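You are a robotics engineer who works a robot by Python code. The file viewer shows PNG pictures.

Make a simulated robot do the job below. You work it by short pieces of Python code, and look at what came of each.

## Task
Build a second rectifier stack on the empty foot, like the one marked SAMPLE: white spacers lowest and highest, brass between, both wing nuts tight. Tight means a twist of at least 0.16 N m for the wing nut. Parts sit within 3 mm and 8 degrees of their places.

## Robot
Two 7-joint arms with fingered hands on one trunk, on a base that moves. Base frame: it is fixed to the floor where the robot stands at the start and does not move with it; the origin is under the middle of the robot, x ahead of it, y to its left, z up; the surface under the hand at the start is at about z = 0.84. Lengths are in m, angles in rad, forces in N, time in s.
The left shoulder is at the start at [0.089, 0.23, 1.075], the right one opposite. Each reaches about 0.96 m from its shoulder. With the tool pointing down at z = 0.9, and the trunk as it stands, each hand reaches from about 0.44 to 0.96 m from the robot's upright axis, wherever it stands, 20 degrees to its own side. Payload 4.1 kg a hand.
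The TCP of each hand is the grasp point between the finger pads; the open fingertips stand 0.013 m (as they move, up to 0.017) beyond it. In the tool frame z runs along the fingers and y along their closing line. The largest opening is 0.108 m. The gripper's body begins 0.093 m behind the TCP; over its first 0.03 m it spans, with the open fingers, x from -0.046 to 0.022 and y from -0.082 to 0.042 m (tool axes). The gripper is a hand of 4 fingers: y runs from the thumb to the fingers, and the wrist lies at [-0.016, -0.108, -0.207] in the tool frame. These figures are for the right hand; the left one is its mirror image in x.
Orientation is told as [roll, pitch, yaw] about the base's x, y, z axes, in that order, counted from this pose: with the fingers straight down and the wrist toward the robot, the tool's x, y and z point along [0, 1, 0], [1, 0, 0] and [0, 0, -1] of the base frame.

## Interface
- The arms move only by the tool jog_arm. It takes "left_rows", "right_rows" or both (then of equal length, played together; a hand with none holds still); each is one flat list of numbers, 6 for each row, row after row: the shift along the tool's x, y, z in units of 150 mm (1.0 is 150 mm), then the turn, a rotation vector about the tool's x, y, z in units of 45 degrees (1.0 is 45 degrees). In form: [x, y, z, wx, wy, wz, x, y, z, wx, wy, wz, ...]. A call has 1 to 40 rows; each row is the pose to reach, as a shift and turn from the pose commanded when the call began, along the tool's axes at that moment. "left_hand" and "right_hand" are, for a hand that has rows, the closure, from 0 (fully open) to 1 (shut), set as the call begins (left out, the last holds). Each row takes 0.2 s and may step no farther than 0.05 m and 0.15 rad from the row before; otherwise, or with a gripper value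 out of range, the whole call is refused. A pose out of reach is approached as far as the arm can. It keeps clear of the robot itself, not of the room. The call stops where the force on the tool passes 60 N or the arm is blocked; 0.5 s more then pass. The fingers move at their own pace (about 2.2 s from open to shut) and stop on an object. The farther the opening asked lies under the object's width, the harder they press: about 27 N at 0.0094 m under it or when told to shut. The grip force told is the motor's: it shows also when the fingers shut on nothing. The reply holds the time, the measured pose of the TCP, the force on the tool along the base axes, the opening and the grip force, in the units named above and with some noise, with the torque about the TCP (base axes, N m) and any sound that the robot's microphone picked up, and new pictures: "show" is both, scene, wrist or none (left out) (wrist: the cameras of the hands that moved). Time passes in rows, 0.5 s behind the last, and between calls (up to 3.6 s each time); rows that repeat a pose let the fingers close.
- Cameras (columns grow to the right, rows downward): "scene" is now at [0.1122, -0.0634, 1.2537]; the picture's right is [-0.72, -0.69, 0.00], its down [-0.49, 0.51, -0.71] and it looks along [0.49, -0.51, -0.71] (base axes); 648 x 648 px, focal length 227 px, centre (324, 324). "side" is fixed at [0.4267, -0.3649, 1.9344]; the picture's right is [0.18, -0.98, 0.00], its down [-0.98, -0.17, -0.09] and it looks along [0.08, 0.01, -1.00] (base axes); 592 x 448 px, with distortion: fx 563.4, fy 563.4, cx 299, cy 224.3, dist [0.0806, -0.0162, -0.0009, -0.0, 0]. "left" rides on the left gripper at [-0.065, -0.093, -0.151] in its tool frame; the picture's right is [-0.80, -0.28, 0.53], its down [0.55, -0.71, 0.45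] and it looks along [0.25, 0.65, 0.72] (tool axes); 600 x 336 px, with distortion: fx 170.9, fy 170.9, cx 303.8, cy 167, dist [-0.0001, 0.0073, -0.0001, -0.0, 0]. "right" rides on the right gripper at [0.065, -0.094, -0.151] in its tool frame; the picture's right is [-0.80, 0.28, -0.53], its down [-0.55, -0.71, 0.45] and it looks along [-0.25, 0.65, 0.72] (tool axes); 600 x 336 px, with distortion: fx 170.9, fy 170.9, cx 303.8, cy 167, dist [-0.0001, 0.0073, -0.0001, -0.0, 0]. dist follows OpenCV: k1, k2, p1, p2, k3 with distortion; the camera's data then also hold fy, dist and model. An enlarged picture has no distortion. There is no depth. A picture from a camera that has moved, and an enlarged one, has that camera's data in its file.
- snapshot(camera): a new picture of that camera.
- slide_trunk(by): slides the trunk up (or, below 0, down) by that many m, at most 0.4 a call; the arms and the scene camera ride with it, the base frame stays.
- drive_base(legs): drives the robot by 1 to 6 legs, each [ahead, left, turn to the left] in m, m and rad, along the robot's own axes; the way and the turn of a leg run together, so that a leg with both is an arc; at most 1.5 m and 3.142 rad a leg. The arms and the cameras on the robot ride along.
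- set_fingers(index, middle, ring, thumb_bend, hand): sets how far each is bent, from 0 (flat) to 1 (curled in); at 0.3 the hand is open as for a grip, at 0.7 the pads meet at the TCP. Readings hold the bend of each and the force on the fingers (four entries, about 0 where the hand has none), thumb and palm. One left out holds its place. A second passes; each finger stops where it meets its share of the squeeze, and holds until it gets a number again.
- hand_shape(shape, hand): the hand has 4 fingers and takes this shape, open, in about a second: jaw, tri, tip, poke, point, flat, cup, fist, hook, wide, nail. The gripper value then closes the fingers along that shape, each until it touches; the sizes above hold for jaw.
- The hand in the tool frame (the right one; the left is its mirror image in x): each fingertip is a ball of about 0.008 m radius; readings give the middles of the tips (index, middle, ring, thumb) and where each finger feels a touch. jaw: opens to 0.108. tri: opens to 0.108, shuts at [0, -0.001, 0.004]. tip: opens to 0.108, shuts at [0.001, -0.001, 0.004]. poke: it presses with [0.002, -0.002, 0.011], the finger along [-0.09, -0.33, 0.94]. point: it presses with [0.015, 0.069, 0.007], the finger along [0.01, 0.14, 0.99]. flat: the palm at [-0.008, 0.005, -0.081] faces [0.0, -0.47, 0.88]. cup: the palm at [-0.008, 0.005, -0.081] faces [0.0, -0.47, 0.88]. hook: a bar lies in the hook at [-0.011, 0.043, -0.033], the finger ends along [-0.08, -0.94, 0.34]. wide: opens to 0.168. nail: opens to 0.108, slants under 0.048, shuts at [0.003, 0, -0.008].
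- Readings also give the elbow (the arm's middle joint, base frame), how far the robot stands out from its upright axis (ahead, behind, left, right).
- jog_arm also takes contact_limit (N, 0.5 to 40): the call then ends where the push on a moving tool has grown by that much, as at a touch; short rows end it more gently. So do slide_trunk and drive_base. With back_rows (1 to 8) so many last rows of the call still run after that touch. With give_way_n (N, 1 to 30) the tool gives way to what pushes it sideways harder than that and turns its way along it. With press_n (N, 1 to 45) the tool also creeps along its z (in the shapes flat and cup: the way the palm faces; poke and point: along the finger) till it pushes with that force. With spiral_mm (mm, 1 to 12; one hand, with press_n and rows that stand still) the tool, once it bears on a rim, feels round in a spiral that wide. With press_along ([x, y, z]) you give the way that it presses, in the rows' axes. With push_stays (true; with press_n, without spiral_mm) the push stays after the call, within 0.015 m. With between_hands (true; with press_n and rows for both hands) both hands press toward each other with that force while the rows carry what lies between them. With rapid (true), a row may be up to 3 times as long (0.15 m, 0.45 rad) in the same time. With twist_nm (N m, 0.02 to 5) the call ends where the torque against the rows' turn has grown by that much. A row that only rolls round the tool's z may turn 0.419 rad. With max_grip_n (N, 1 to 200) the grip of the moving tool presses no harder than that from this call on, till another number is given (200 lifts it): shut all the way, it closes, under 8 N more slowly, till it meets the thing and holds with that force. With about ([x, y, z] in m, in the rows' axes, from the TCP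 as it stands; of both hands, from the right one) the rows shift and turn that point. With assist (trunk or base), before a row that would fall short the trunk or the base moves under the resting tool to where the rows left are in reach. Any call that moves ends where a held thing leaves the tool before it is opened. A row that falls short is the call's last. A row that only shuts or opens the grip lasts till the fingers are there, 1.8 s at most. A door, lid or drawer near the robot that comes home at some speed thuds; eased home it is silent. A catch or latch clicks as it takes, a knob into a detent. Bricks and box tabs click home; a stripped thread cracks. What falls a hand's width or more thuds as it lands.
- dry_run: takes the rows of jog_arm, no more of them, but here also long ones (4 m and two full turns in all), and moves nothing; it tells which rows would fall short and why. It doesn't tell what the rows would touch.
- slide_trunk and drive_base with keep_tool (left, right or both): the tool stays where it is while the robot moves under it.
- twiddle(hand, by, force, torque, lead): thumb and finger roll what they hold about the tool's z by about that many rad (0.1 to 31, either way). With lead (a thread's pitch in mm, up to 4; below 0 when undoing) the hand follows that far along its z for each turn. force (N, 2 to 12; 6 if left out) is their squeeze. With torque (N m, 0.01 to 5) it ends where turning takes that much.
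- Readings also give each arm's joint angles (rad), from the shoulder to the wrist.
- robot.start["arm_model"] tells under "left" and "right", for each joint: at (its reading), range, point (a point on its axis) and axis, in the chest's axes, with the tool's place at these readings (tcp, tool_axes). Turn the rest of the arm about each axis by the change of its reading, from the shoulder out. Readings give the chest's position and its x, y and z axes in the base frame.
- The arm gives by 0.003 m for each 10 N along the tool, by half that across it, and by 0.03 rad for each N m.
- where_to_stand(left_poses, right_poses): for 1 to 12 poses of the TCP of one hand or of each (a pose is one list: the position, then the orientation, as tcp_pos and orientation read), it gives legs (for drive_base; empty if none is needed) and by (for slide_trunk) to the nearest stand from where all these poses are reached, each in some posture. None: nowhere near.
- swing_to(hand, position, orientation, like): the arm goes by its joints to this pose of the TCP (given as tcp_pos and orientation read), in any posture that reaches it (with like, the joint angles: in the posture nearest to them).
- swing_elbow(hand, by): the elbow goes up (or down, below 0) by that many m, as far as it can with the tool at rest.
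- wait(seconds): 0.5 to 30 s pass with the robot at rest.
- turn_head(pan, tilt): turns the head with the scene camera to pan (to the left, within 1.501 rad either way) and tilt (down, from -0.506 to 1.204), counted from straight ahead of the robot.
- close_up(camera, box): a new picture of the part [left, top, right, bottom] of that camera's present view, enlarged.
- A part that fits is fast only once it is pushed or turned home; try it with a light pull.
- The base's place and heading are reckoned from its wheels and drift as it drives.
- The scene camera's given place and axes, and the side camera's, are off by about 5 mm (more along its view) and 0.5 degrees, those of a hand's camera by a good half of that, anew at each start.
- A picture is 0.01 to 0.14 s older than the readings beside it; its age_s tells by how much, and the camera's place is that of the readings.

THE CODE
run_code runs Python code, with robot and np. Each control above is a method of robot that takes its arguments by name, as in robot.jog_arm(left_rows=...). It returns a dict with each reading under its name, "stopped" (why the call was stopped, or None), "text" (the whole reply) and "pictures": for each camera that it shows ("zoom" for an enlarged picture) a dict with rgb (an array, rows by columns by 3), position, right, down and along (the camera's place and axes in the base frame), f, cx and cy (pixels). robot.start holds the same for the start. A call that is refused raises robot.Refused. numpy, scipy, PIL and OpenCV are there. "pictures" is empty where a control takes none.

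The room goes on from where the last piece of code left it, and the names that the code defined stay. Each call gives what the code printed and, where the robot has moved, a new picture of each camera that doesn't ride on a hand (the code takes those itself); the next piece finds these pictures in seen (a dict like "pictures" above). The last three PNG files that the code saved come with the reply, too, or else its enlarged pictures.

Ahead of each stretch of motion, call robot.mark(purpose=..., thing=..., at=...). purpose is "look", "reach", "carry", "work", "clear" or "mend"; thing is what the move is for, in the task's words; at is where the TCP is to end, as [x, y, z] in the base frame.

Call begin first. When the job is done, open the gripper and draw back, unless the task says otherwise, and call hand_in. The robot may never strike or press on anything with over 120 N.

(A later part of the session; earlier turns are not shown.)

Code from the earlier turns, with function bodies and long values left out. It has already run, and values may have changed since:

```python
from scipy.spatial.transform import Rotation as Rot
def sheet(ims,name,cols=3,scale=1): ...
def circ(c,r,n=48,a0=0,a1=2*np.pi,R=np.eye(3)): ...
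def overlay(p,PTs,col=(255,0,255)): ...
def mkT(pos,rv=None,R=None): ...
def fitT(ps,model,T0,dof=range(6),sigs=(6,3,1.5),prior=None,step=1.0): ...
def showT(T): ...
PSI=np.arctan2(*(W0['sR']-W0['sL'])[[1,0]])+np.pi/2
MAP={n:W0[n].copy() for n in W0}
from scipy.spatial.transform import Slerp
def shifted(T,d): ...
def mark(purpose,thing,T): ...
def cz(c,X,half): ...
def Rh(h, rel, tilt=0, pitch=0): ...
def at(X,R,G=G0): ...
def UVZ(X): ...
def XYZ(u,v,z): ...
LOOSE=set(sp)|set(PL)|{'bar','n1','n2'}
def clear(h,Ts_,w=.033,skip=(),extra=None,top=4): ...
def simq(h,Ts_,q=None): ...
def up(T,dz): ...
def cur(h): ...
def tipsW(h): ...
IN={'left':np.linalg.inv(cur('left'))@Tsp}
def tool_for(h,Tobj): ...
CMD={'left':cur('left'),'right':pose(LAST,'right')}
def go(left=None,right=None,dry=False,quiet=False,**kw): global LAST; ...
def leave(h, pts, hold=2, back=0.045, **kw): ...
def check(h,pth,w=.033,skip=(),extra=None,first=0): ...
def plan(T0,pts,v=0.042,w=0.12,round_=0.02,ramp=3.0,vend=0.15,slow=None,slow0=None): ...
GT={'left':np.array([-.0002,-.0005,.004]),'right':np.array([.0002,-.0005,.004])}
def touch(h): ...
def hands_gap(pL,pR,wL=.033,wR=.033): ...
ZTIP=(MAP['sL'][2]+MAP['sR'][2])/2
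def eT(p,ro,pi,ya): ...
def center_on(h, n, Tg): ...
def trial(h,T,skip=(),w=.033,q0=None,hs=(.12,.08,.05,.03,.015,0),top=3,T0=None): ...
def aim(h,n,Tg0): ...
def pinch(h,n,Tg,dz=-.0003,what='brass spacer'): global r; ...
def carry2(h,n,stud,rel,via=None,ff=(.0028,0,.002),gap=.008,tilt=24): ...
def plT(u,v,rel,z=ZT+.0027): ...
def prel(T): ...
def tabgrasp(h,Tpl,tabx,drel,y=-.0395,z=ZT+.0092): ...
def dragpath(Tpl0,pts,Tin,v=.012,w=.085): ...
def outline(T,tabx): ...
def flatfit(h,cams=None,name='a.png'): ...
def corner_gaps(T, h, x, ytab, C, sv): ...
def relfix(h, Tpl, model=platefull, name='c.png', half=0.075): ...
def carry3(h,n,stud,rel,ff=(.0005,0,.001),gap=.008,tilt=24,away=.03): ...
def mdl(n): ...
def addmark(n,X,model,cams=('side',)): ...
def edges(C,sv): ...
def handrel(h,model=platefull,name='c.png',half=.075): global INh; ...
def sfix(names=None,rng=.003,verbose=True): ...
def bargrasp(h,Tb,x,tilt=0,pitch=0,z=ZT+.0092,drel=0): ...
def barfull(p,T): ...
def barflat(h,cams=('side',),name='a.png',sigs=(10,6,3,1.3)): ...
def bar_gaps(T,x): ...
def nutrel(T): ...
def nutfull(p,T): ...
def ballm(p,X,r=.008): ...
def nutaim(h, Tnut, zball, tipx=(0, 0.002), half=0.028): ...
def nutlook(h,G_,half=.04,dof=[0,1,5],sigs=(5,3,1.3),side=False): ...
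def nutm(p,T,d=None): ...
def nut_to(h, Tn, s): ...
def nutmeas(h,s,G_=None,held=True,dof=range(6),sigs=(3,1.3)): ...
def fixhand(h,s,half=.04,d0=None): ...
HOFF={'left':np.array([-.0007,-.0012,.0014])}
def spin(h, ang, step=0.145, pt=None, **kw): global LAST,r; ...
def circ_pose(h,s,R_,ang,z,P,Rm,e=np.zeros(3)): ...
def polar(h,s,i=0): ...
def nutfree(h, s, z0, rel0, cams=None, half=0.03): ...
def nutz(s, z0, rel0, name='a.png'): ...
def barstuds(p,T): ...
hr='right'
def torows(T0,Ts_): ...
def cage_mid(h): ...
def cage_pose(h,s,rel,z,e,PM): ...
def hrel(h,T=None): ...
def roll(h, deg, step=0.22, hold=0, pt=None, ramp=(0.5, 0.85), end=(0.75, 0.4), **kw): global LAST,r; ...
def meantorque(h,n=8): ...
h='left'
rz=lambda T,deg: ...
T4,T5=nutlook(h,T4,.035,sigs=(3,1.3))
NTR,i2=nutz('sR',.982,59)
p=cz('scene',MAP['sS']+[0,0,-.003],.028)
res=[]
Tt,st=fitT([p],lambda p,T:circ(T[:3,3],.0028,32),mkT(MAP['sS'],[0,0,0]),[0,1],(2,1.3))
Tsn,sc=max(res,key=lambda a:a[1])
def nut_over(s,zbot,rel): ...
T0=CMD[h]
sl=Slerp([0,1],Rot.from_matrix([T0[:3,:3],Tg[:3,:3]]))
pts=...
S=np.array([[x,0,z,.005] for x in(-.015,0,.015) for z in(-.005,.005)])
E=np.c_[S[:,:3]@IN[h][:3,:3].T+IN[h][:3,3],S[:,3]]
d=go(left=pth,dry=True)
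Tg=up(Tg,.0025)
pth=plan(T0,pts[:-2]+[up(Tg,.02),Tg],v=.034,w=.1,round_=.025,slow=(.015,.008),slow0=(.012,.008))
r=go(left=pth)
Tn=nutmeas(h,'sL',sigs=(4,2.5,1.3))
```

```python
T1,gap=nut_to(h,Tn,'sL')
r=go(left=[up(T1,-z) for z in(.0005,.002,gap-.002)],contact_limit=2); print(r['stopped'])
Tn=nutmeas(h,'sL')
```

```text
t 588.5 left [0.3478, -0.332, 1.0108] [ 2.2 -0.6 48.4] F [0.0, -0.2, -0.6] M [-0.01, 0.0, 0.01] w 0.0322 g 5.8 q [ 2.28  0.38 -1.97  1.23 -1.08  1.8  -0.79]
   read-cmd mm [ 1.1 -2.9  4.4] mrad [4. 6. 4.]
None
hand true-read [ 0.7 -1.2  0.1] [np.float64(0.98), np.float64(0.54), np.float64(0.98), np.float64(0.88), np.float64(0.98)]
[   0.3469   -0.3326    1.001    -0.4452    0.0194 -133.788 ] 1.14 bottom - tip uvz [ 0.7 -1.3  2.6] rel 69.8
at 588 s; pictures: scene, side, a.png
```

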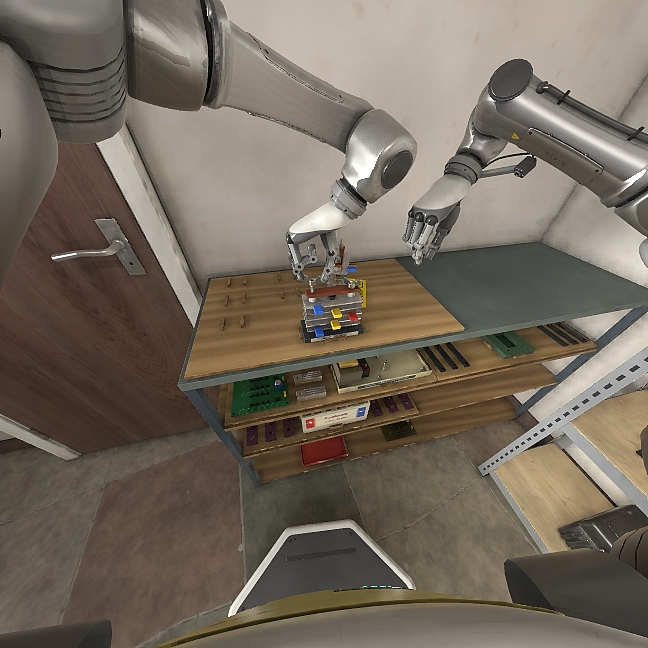

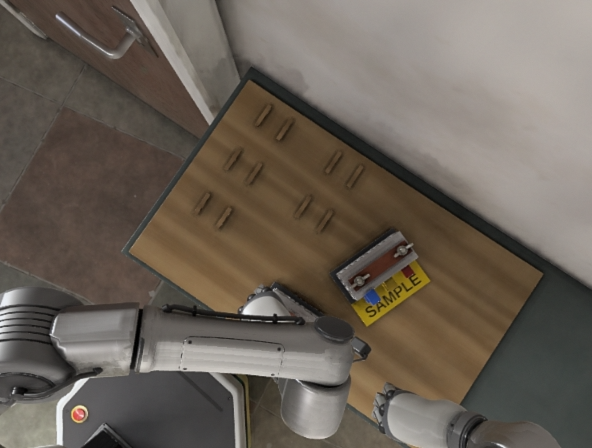

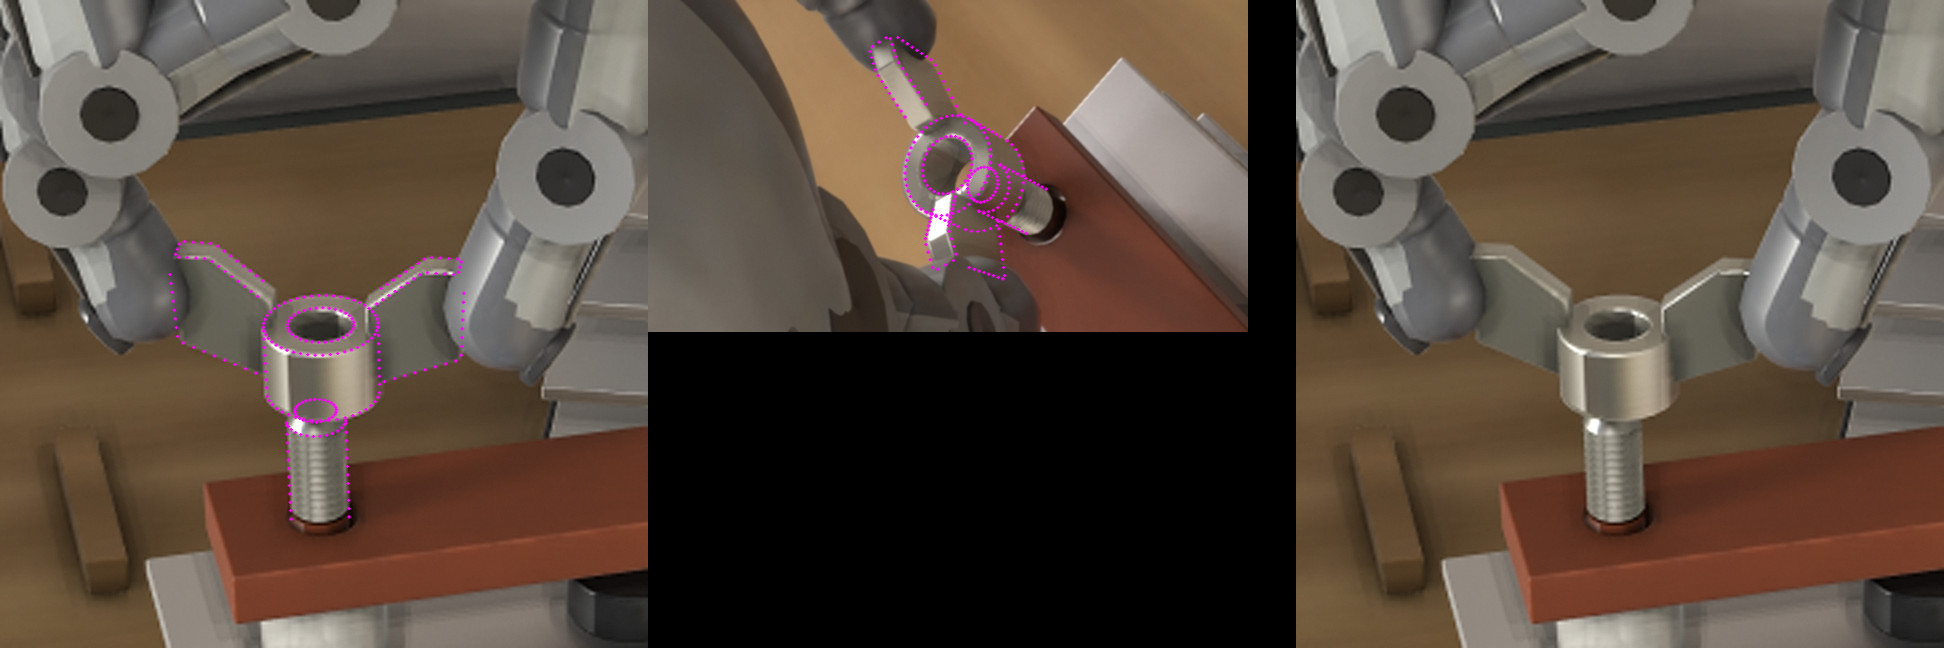

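```python
T1=shifted(CMD[h],XYZ(-.0006,.0013,0))
r=go(left=[up(T1,-z*1e-3) for z in(.3,1.3,2.6,4,6,8,10,11.5,12.7,13.7,14.6,15.4,16.2,17)],contact_limit=2.5); print(r['stopped']); touch(h)
Tn=nutmeas(h,'sL')
print([l for l in r['text'].split('\n') if 'allow' in l])
```

```text
t 591.5 left [0.348, -0.3298, 0.9938] [ 2.2 -0.7 48.3] F [-0.2, 1.6, 2.0] M [0.0, -0.02, -0.04] w 0.0322 g 5.6 q [ 2.26  0.38 -1.97  1.25 -1.09  1.78 -0.77]
  STOPPED stopped in row 13 (left hand): the force on the tool changed by as much as was asked; the commanded pose now lies on the row's line, as far along as the tool got
   read-cmd mm [ 1.3 -2.2  0. ] mrad [5. 5. 3.]
stopped in row 13 (left hand): the force on the tool changed by as much as was asked; the commanded pose now lies on the row's line, as far along as the tool got
touch-centre [[0.2, -6.3, 0.6], None, None, [0.5, 5.2, 0.5]] [6.4, 0.0, 0.1, 0.0, 6.5, 0.0] [[-0.2, 22.7, 3.7], [9.1, -1.7, -63.9], [27.7, -5.0, -70.9], [1.6, -26.5, 2.3]]
hand true-read [ 0.6 -1.   1.7] [np.float64(0.99), np.float64(1.13), np.float64(1.13), np.float64(0.9), np.float64(1.13)]
[   0.3468   -0.3311    0.9875    0.8306    0.173  -133.7293] 1.19 bottom - tip uvz [  0.2  -0.  -10.9] rel 69.9
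["left joints allow a turn about the tool's z of: [2.269, -4.014]"]
at 592 s; pictures: scene, side, a.png
```

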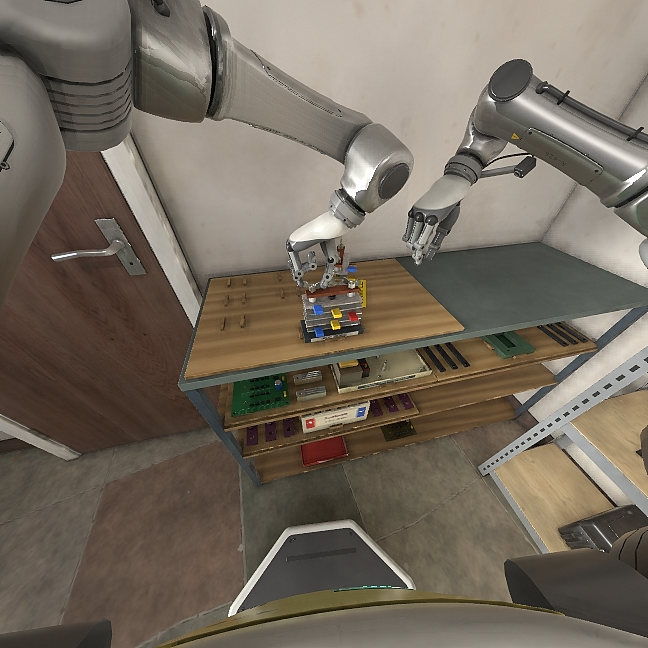

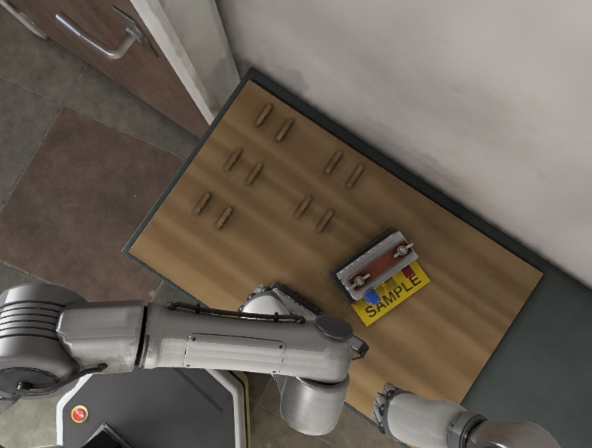

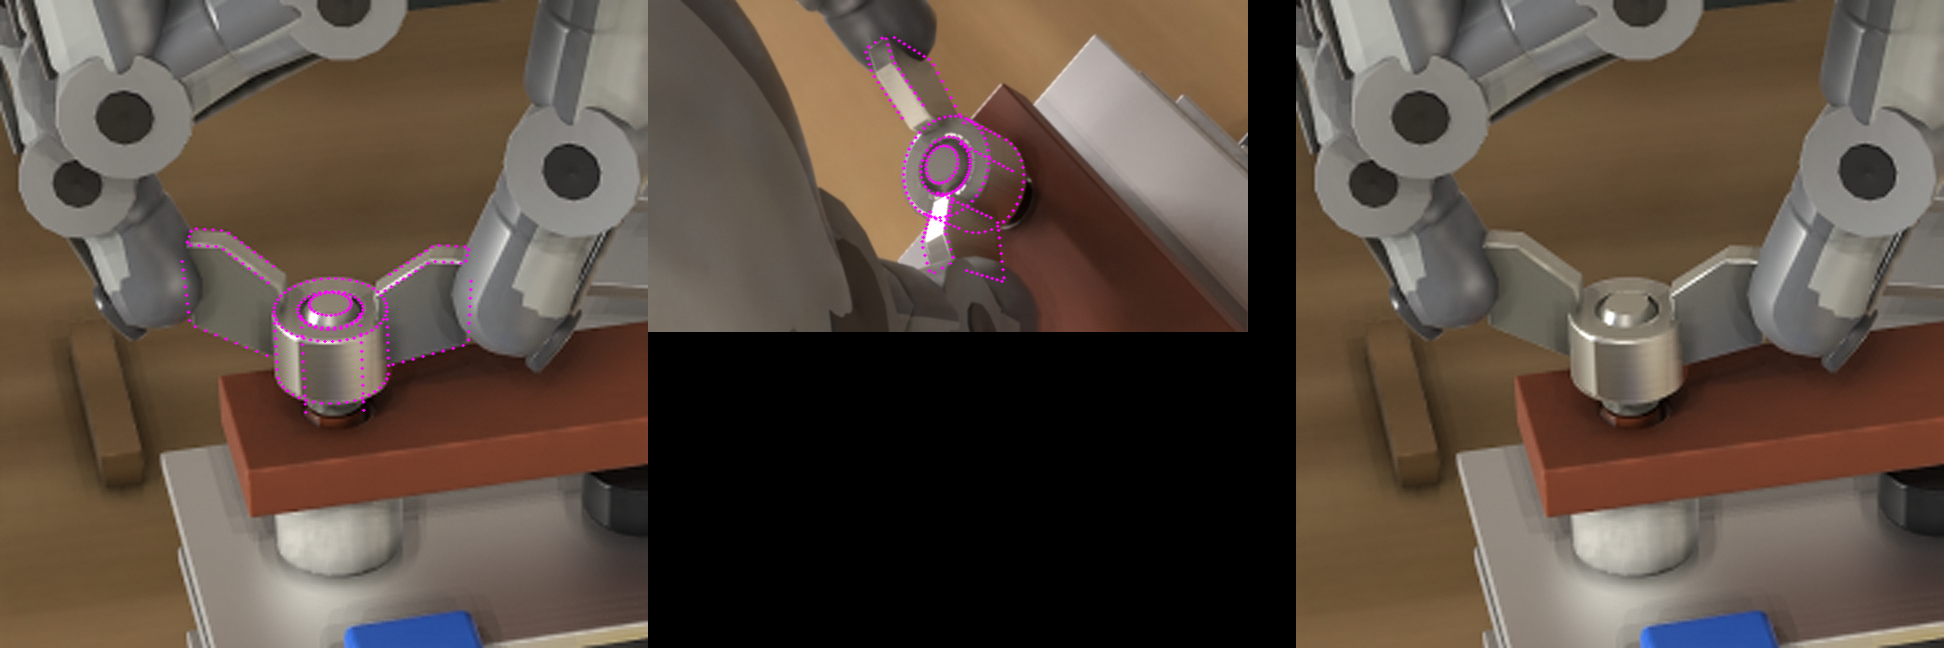

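```python
mark('work','wing nut',CMD[h])
r=spin(h,2.26,press_n=2.5,give_way_n=2,twist_nm=.12); print(hrel(h))
Tn=nutmeas(h,'sL',G_=mkT(Tn[:3,3],R=(cur(h)@IN[h])[:3,:3]))
```

```text
t 595.4 left [0.3449, -0.334, 0.9943] [  3.2  -0.6 -81. ] F [-0.9, -0.4, 1.0] M [-0.03, 0.0, 0.01] w 0.0321 g 5.8 q [ 1.94  0.92 -1.55  1.75 -1.42  0.86 -2.74]
touch-centre [[0.6, -6.2, -1.5], None, None, [0.4, 5.0, 0.9]] [6.9, 0.0, 0.0, 0.1, 6.5, 0.0] [[-0.5, 23.0, 5.1], [9.1, -1.7, -63.9], [27.7, -5.0, -70.9], [1.6, -26.5, 2.3]]
["left joints allow a turn about the tool's z of: [0.175, -6.283]"]
-57.38533293222977
hand true-read [-0.6  0.6  2.1] [np.float64(0.8), np.float64(0.8), np.float64(0.8), np.float64(0.8), np.float64(0.8)]
[ 0.3451 -0.33    0.9885 -1.9203 -0.7382 99.8391] 0.79 bottom - tip uvz [-1.7  0.6 -9.9] rel 123.5
at 595 s; pictures: scene, side, a.png
```

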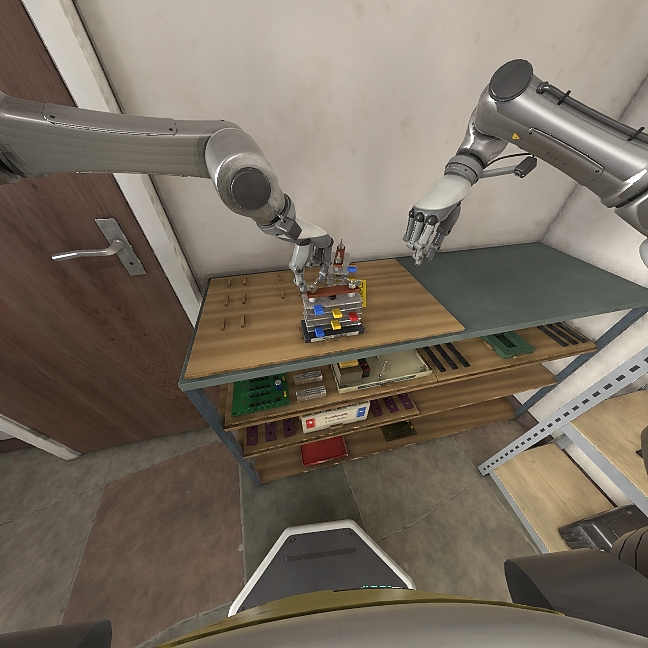

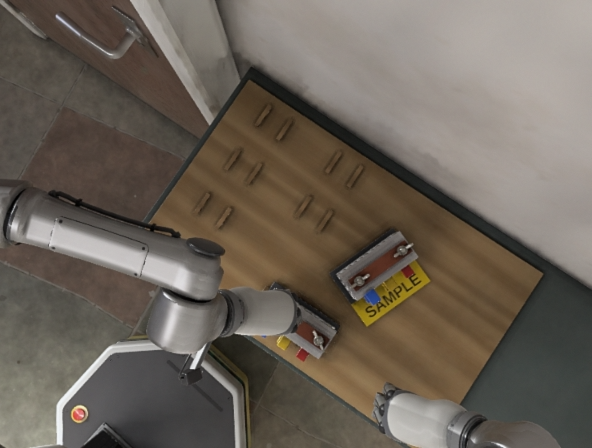

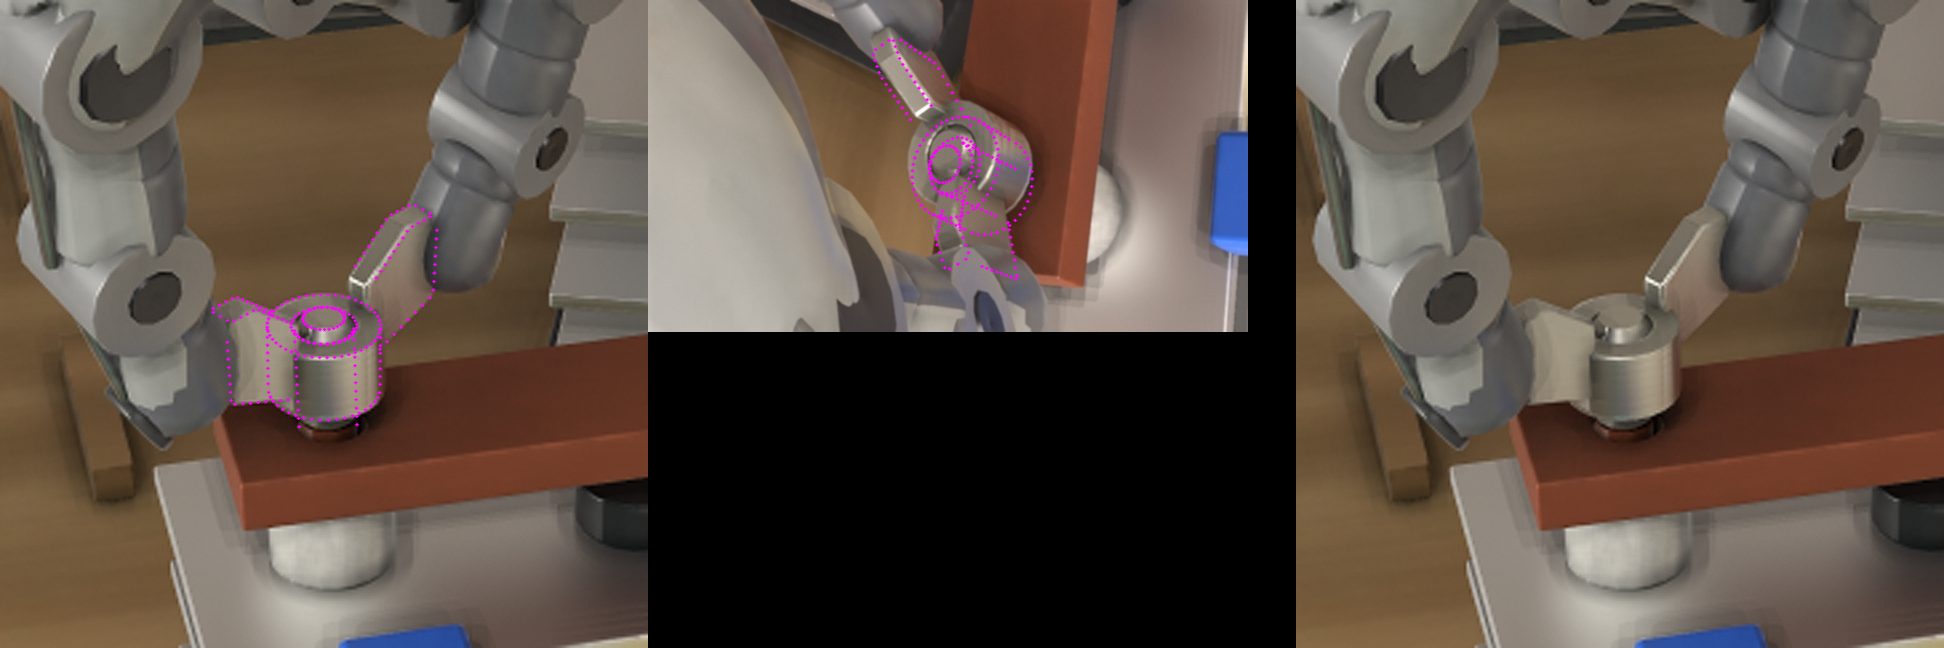

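```python
Tc,i2=nutz('sL',.987,123.5); sheet(i2,'b.png',2)
TL=mkT(XYZ(.46,.06,1.03),R=Rh(h,-30))
pL=leave(h,[TL],hold=2,back=.045,v=.04); check(h,pL,.054,first=3)
ThR=at(np.r_[MAP['sL'][:2],1.016],Rh(hr,165),GT[hr])
pR=[CMD[hr].copy()]*3+plan(CMD[hr],[mkT(XYZ(.445,-.28,1.045),R=Rh(hr,138)),up(ThR,.022),ThR],v=.035,w=.12,slow=(.012,.012)); check(hr,pR,.02)
print(len(pL),len(pR),hands_gap(pL,pR,.054,.02)); print(go(left=pL,right=pR,dry=True))
Tg=at(np.r_[MAP['sL'][:2],.99],Rh(hr,165),GT[hr]); full=pR+[Tg]+[at(np.r_[MAP['sL'][:2],.99],Rh(hr,a),GT[hr]) for a in np.arange(150,-96,-15)]
print(robot.dry_run(right_rows=torows(CMD[hr],full[3:]))['text']); check(hr,full[len(pR):],.02,skip=('sL',))
```

```text
hub top 0.9869 gap 5.95 rel 122.4 score 1.01 [ 0.5 -0.4  0. ] 0.84
left 12 q [ 1.98  1.46 -1.61  1.97 -1.41  1.02 -2.58] margin 0.24(j7) err 0.0000 dq 0.09 elb [0.22 0.42 1.24]
    [('sL', (34.8, 0)), ('sR', (55.6, 0)), ('stack', (61.4, 0)), ('sample', (89.4, 0)), ('foot', (146.7, 0))]
right 15 q [ 1.72  0.57 -1.04  1.31  2.41 -1.99 -1.6 ] margin 0.00(j6) err 0.0000 dq 0.10 elb [ 0.32 -0.41  1.16]
    [('sL', (22.7, 28)), ('sR', (44.0, 17)), ('stack', (53.8, 28)), ('sample', (90.1, 17)), ('foot', (142.3, 28))]
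12 15 (132, 3)
every row is in reach
left fingertips at the last pose, as now bent (base frame): [[0.46, -0.147, 1.023], [0.453, -0.122, 1.092], [0.466, -0.109, 1.099], [0.433, -0.106, 1.025]]
right fingertips at the last pose, as now bent (base frame): [[0.334, -0.32, 1.017], [0.356, -0.327, 1.072], [0.37, -0.315, 1.081], [0.362, -0.342, 1.018]]
right hand would fall short: row 25, 26, 27, 28, 29, 30 (row 25: the arm would meet the other arm; short by 0.001 m and 0.175 rad; the last pose is in reach with the trunk moved by -0.15 m; with assist the robot looks for a place from which the rows are in reach)
right fingertips at the last pose, as now bent (base frame): [[0.34, -0.347, 0.991], [0.341, -0.325, 1.046], [0.326, -0.315, 1.055], [0.354, -0.315, 0.992]]
right 18 q [ 2.11  0.54 -1.61  1.76  2.   -1.9   2.94] margin 0.01(j6) err 0.0000 dq 0.64 elb [ 0.28 -0.35  1.28]
    [('stack', (28.2, 0)), ('sR', (49.2, 34)), ('sample', (87.2, 21)), ('foot', (116.3, 0)), ('table', (131.3, 0))]
at 595 s; pictures: scene, side, b.png
```

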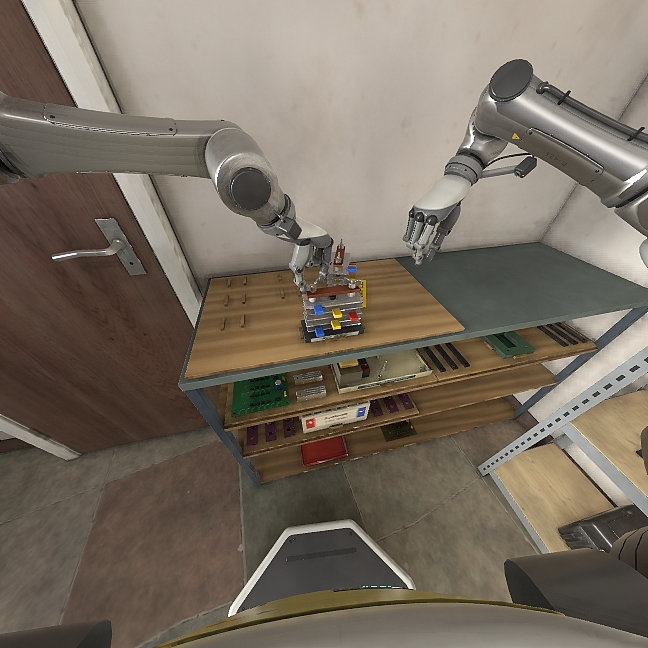

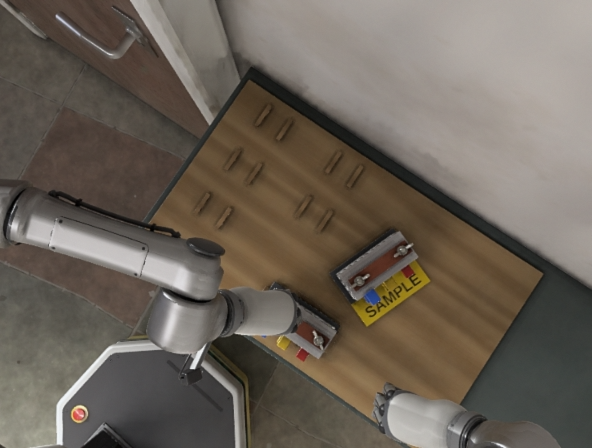

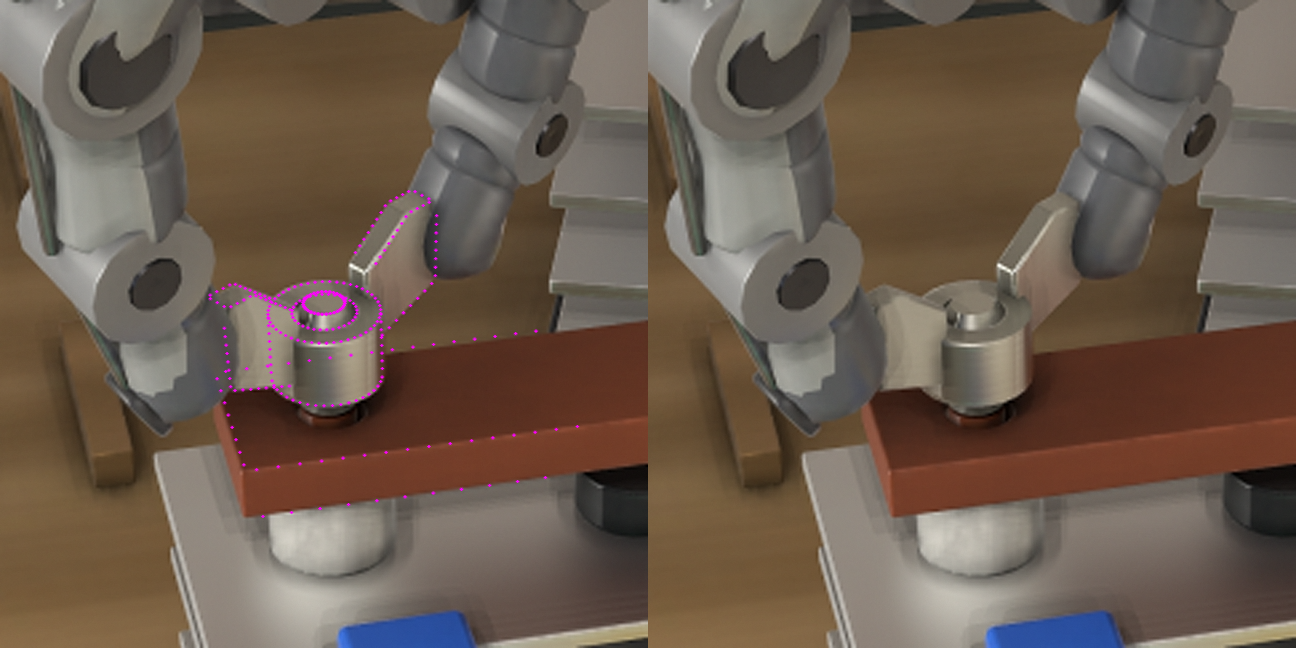

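```python
for (u,v,z,rl) in[(.46,.06,1.03,-30),(.46,.10,1.03,-40),(.44,.12,1.02,-45),(.48,.12,1.0,-50)]:
    TL=mkT(XYZ(u,v,z),R=Rh(h,rl)); pL=leave(h,[TL],hold=2,back=.045,v=.04)
    seq=pR+full[len(pR):]; print((u,v,z,rl),simq(h,pL)[1],hands_gap(pL,seq,.054,.05),clear(h,pL[5:],.054,top=3), clear(h,[TL],.054,top=2))
```

```text
(0.46, 0.06, 1.03, -30) q [ 1.98  1.46 -1.61  1.97 -1.41  1.02 -2.58] margin 0.24(j7) err 0.0000 dq 0.09 elb [0.22 0.42 1.24] (54, 31) [('sL', (48.3, 0)), ('stack', (76.0, 0)), ('sR', (117.6, 0))] [('ribs', (161.0, 0)), ('table', (167.3, 0))]
(0.46, 0.1, 1.03, -40) q [ 1.86  1.57 -1.55  1.93 -1.26  0.99 -2.96] margin 0.04(j7) err 0.0000 dq 0.09 elb [0.19 0.45 1.21] (92, 30) [('sL', (47.6, 0)), ('stack', (76.3, 0)), ('sR', (116.4, 0))] [('ribs', (161.1, 0)), ('table', (167.3, 0))]
(0.44, 0.12, 1.02, -45) q [ 1.05  1.44 -0.5   1.94 -1.41  1.35 -3.  ] margin 0.00(j7) err 0.0000 dq 0.51 elb [0.22 0.47 1.09] (111, 30) [('sL', (41.8, 0)), ('stack', (74.1, 0)), ('sR', (109.6, 0))] [('table', (157.3, 0)), ('ribs', (157.9, 0))]
(0.48, 0.12, 1.0, -50) q [ 0.84  1.07 -0.08  1.85 -1.7   1.7  -3.  ] margin 0.00(j7) err 0.0506 dq 0.67 elb [0.27 0.42 0.97] (123, 30) [('sL', (41.3, 0)), ('stack', (70.0, 0)), ('sR', (109.5, 0))] [('ribs', (132.2, 0)), ('table', (137.3, 0))]
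at 595 s; pictures: none, as the robot has not moved
```

```python
TL=mkT(XYZ(.46,.09,1.03),R=Rh(h,-28)); pL=leave(h,[TL],hold=2,back=.045,v=.04); print(simq(h,pL)[1],hands_gap(pL,seq,.054,.05))
mark('reach','wing nut',ThR)
r=go(left=pL,right=pR,left_hand=.5); print(r['stopped']); touch(hr)
print([l for l in r['text'].split('\n') if any(w in l for w in('allow','sound','hear','thud'))])
Tc,i2=nutz('sL',.987,122.4); HOFF[hr]=np.zeros(3); im=fixhand(hr,'sL'); sheet(i2+[im],'b.png',3)
eR=(cur(hr)-CMD[hr])[:3,3]; print('true-cmd',np.round(eR*1e3,1),cage_mid(hr))
```

```text
q [ 1.97  1.53 -1.61  1.97 -1.41  1.03 -2.62] margin 0.24(j7) err 0.0000 dq 0.09 elb [0.2  0.44 1.23] (75, 31)
t 600.7 left [0.4587, -0.101, 1.0268] [ -0.3   0.1 -51.9] F [0.0, 0.5, -0.3] M [0.0, -0.03, 0.05] w 0.0553 g 0.0 q [ 1.94  1.53 -1.6   1.96 -1.41  1.03 -2.63]
   read-cmd mm [ 1.2  0.9 -3.2] mrad [-2.  5. -4.]
t 600.7 right [0.3475, -0.3299, 1.0191] [ -0.1   0.  140.7] F [-0.4, 0.2, 0.4] M [-0.01, -0.03, -0.01] w 0.0202 g 0.0 q [ 1.74  0.57 -1.07  1.29  2.42 -1.98 -1.62]
   read-cmd mm [ 1.   0.7 -0.9] mrad [  2.  -1. -12.]
None
touch-centre [None, None, None, None] [0.0, 0.1, 0.0, 0.0, 0.1, 0.0] [[-0.7, 16.7, 3.9], [-9.2, -4.2, -50.6], [-26.5, -6.7, -59.8], [-0.7, -18.1, 2.4]]
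["left joints allow a turn about the tool's z of: [0.175, -5.934]", "right joints allow a turn about the tool's z of: [5.236, -1.222]"]
hub top 0.9868 gap 5.80 rel 122.2 score 0.93 [ 0.8 -0.5  0. ] 0.79
hand true-read [ 0.5  0.2 -0.6] [np.float64(1.03), np.float64(1.03), np.float64(1.03), np.float64(1.03), np.float64(1.03)]
true-cmd [ 1.6  0.8 -1.5] [-0.0007 -0.0007  0.0032]
at 601 s; pictures: scene, side, b.png
```

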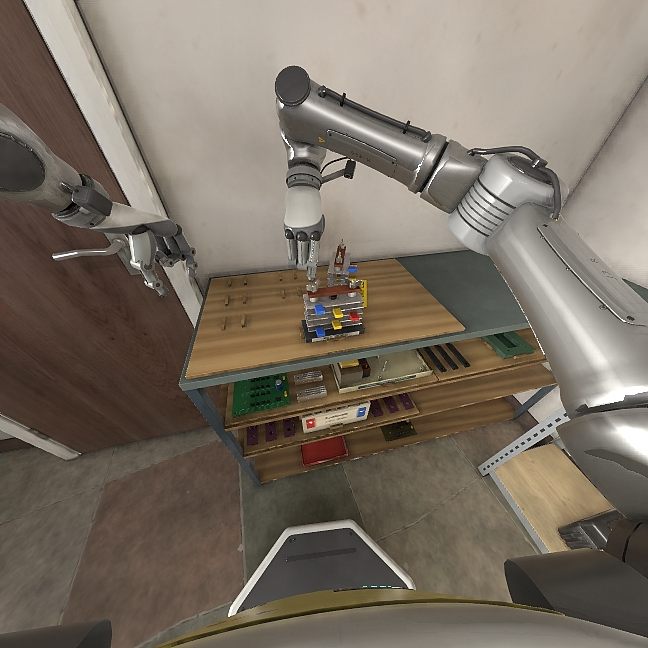

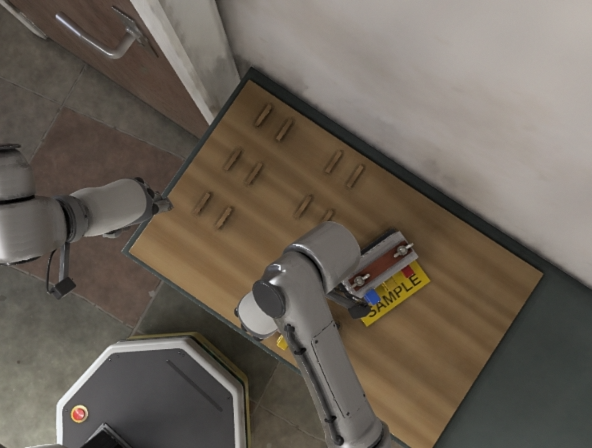

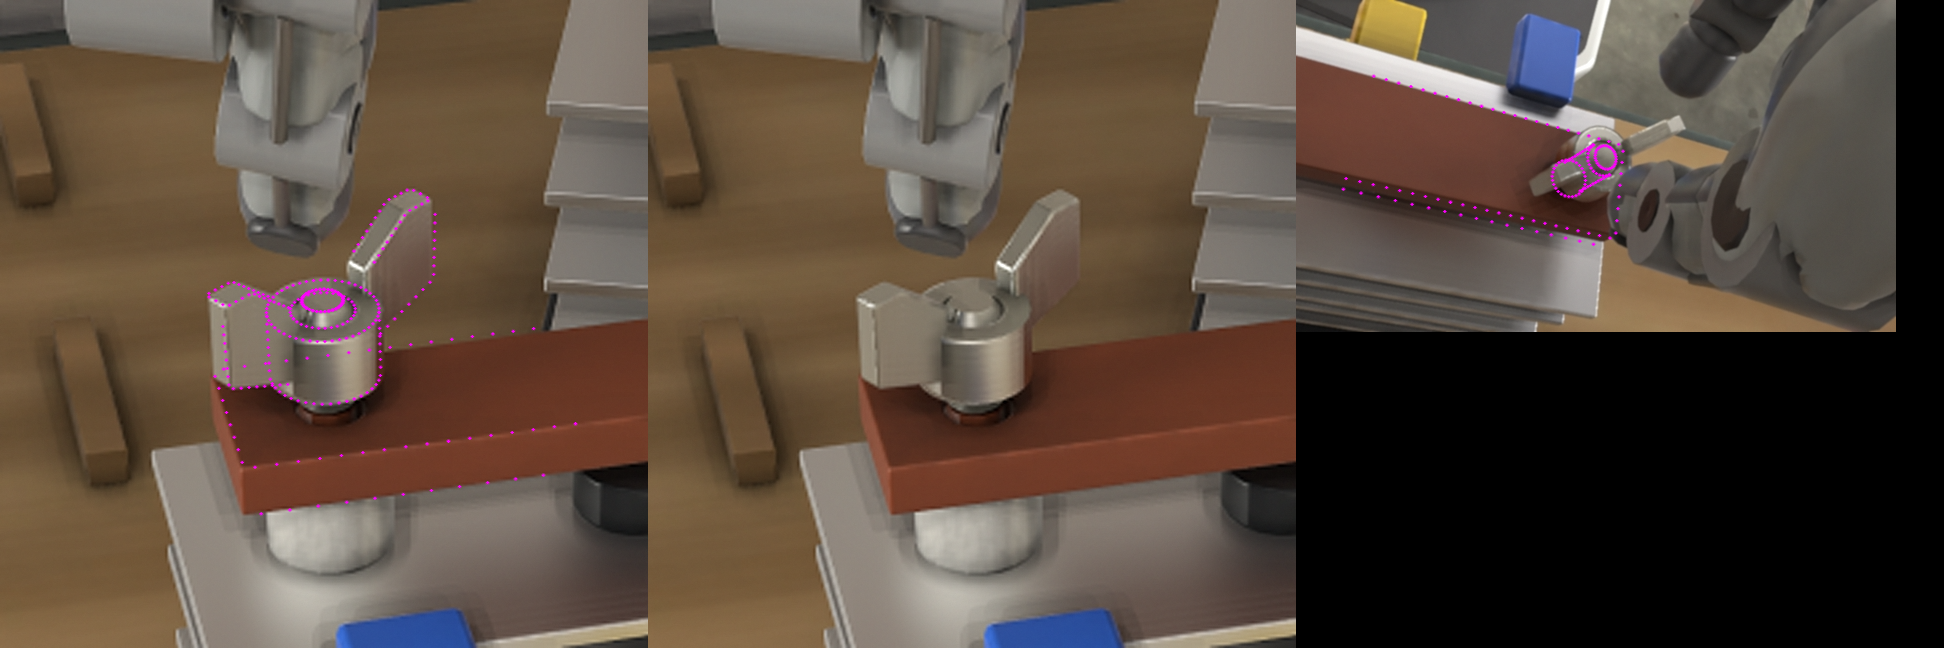

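```python
PM=np.array([0,-.0008,.0034])
Tg=cage_pose(hr,'sL',166,.9903,eR*[.8,.8,.5],PM)
r=go(right=[up(Tg,z) for z in(.019,.013,.008,.004,.0015,0)],contact_limit=2); touch(hr)
im=fixhand(hr,'sL'); print(polar(hr,'sL',0),polar(hr,'sL',3),'true-cmd',np.round((cur(hr)-CMD[hr])[:3,3]*1e3,1))
ok=(not r['stopped']) and abs(polar(hr,'sL',0)[0]-polar(hr,'sL',3)[0])<4.5
if ok:
    mark('work','wing nut',CMD[hr])
    r=roll(hr,hrel(hr)+62,step=.24,give_way_n=2,twist_nm=.14)
    im=fixhand(hr,'sL'); print(polar(hr,'sL',0),polar(hr,'sL',3))
    Tc,i2=nutz('sL',.986,hrel(hr)-30); sheet(i2+[im],'b.png',3)
```

```text
t 602.3 right [0.3453, -0.3309, 0.9953] [  0.   -0.1 141.6] F [-0.2, -0.5, -0.7] M [0.0, 0.01, 0.03] w 0.0202 g 0.1 q [ 1.72  0.58 -1.1   1.33  2.4  -1.95 -1.64]
   read-cmd mm [0.4 0.3 0.9] mrad [  1.   1. -13.]
touch-centre [None, None, None, None] [0.0, 0.0, 0.0, 0.0, 0.0, 0.0] [[-0.7, 16.7, 3.9], [-9.2, -4.2, -50.6], [-26.5, -6.7, -59.8], [-0.7, -18.1, 2.4]]
hand true-read [ 1.2 -1.6  1.7] [np.float64(0.9), np.float64(0.9), np.float64(0.9), np.float64(0.9), np.float64(0.9)]
(np.float64(16.0), np.float64(167.6), np.float64(0.9931)) (np.float64(18.8), np.float64(-16.7), np.float64(0.9946)) true-cmd [ 1.6 -1.3  2.5]
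t 606.7 right [0.3449, -0.3333, 0.9955] [  1.9   1.9 -85.5] F [-1.0, 0.8, -0.6] M [-0.02, -0.01, -0.02] w 0.0166 g 0.1 q [ 2.12  0.67 -1.62  1.99  1.74 -1.71  2.6 ]
touch-centre [[-6.3, -4.3, -0.2], None, None, [6.6, 4.8, 1.0]] [0.5, 0.1, 0.1, 0.0, 1.8, 0.0] [[0.4, 18.1, 4.5], [-9.2, -4.2, -50.6], [-26.5, -6.7, -59.8], [-0.2, -19.6, 2.7]]
   rel -61.9 []
hand true-read [ 2.1 -0.1  0.3] [np.float64(0.85), np.float64(0.66), np.float64(0.85), np.float64(0.83), np.float64(0.85)]
(np.float64(20.3), np.float64(-60.2), np.float64(0.9907)) (np.float64(17.3), np.float64(118.2), np.float64(0.9938))
hub top 0.9861 gap 5.14 rel 89.1 score 1.00 [ 0.7 -0.7  0. ] 0.82
at 607 s; pictures: scene, side, b.png
```

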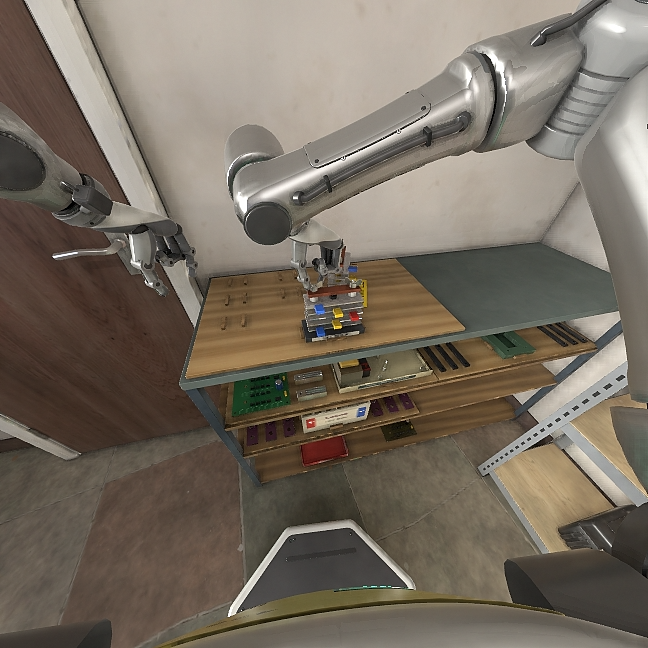

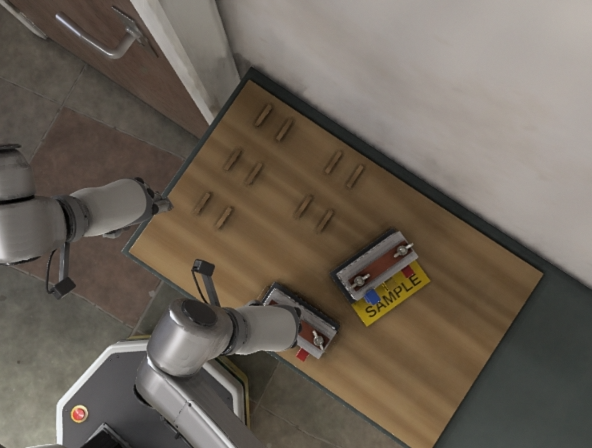

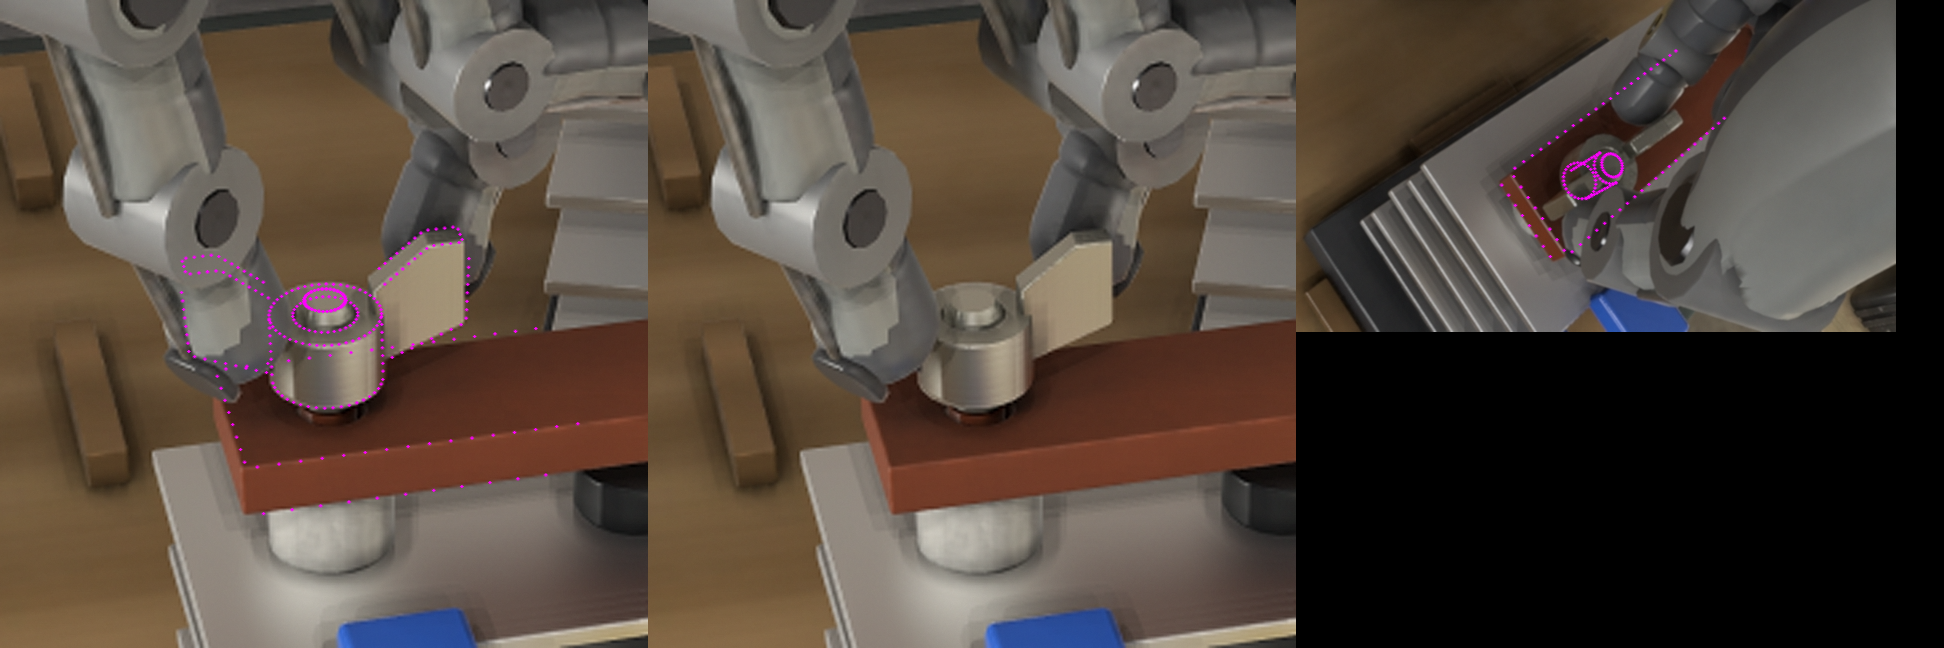

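```python
OFFC=np.array([.0006,-.0006,0])-np.array([.0012,-.0005,.0008])   # stud as last seen, less true-read of the hand
def back(h,s,rel1,zball,off,step=.28):
    global r
    T0=CMD[h]; a0=hrel(h,T0); X=np.r_[MAP[s][:2],zball+.0034]+off
    A=np.radians(rel1-a0); head=[.05,.125]; rest=A-sum(head); tail=(.8,.4)
    n=int(np.ceil(rest/step+len(tail)+1-sum(tail)-.8)); w=np.ones(n); w[0]=.8; w[-2:]=tail
    th=np.r_[np.cumsum(head),sum(head)+np.cumsum(w)/w.sum()*rest]
    P=[mkT(X,R=Rh(h,a0+np.degrees(t))) for t in th]
    P[0]=mkT((T0[:3,3]+X)/2,R=Slerp([0,1],Rot.from_matrix([T0[:3,:3],P[0][:3,:3]]))(.6).as_matrix())
    r=go(**{h:P,h+'_hand':.48},max_grip_n=10); return r
def state(s,z0):
    im=fixhand(hr,s); m=tipsW(hr)[[0,3]].mean(0); print('   tips',polar(hr,s,0),polar(hr,s,3),'mid',np.round(UVZ(m-MAP[s])[0][:2]*1e3,1)); return im
zb=.9761
mark('work','wing nut',CMD[hr])
r=back(hr,'sL',134,zb+.013,OFFC); touch(hr); im=state('sL',0)
Tc,i2=nutz('sL',.986,89); sheet(i2+[im],'b.png',3)
```

```text
t 610.1 right [0.3474, -0.3313, 0.9909] [ -0.1  -0.3 110.1] F [-0.3, -0.1, 0.4] M [-0.01, 0.0, -0.01] w 0.053 g 0.1 q [ 1.64  0.72 -1.06  1.5   2.36 -1.62 -1.2 ]
   read-cmd mm [ 1.3 -0.2 -0.8] mrad [ 6.  1. -4.]
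touch-centre [None, None, None, None] [0.1, 0.0, 0.0, 0.1, 0.1, 0.0] [[-0.1, 35.7, 4.6], [-9.2, -4.2, -50.6], [-26.5, -6.7, -59.8], [-4.3, -36.4, 3.2]]
hand true-read [ 0.2 -0.7  1.7] [np.float64(1.09), np.float64(1.09), np.float64(1.09), np.float64(1.09), np.float64(1.09)]
   tips (np.float64(34.5), np.float64(132.8), np.float64(0.9882)) (np.float64(37.9), np.float64(-39.0), np.float64(0.9892)) mid [3.  0.7]
hub top 0.9861 gap 5.11 rel 89.0 score 1.11 [ 0.7 -0.6  0. ] 0.92
at 610 s; pictures: scene, side, b.png
```

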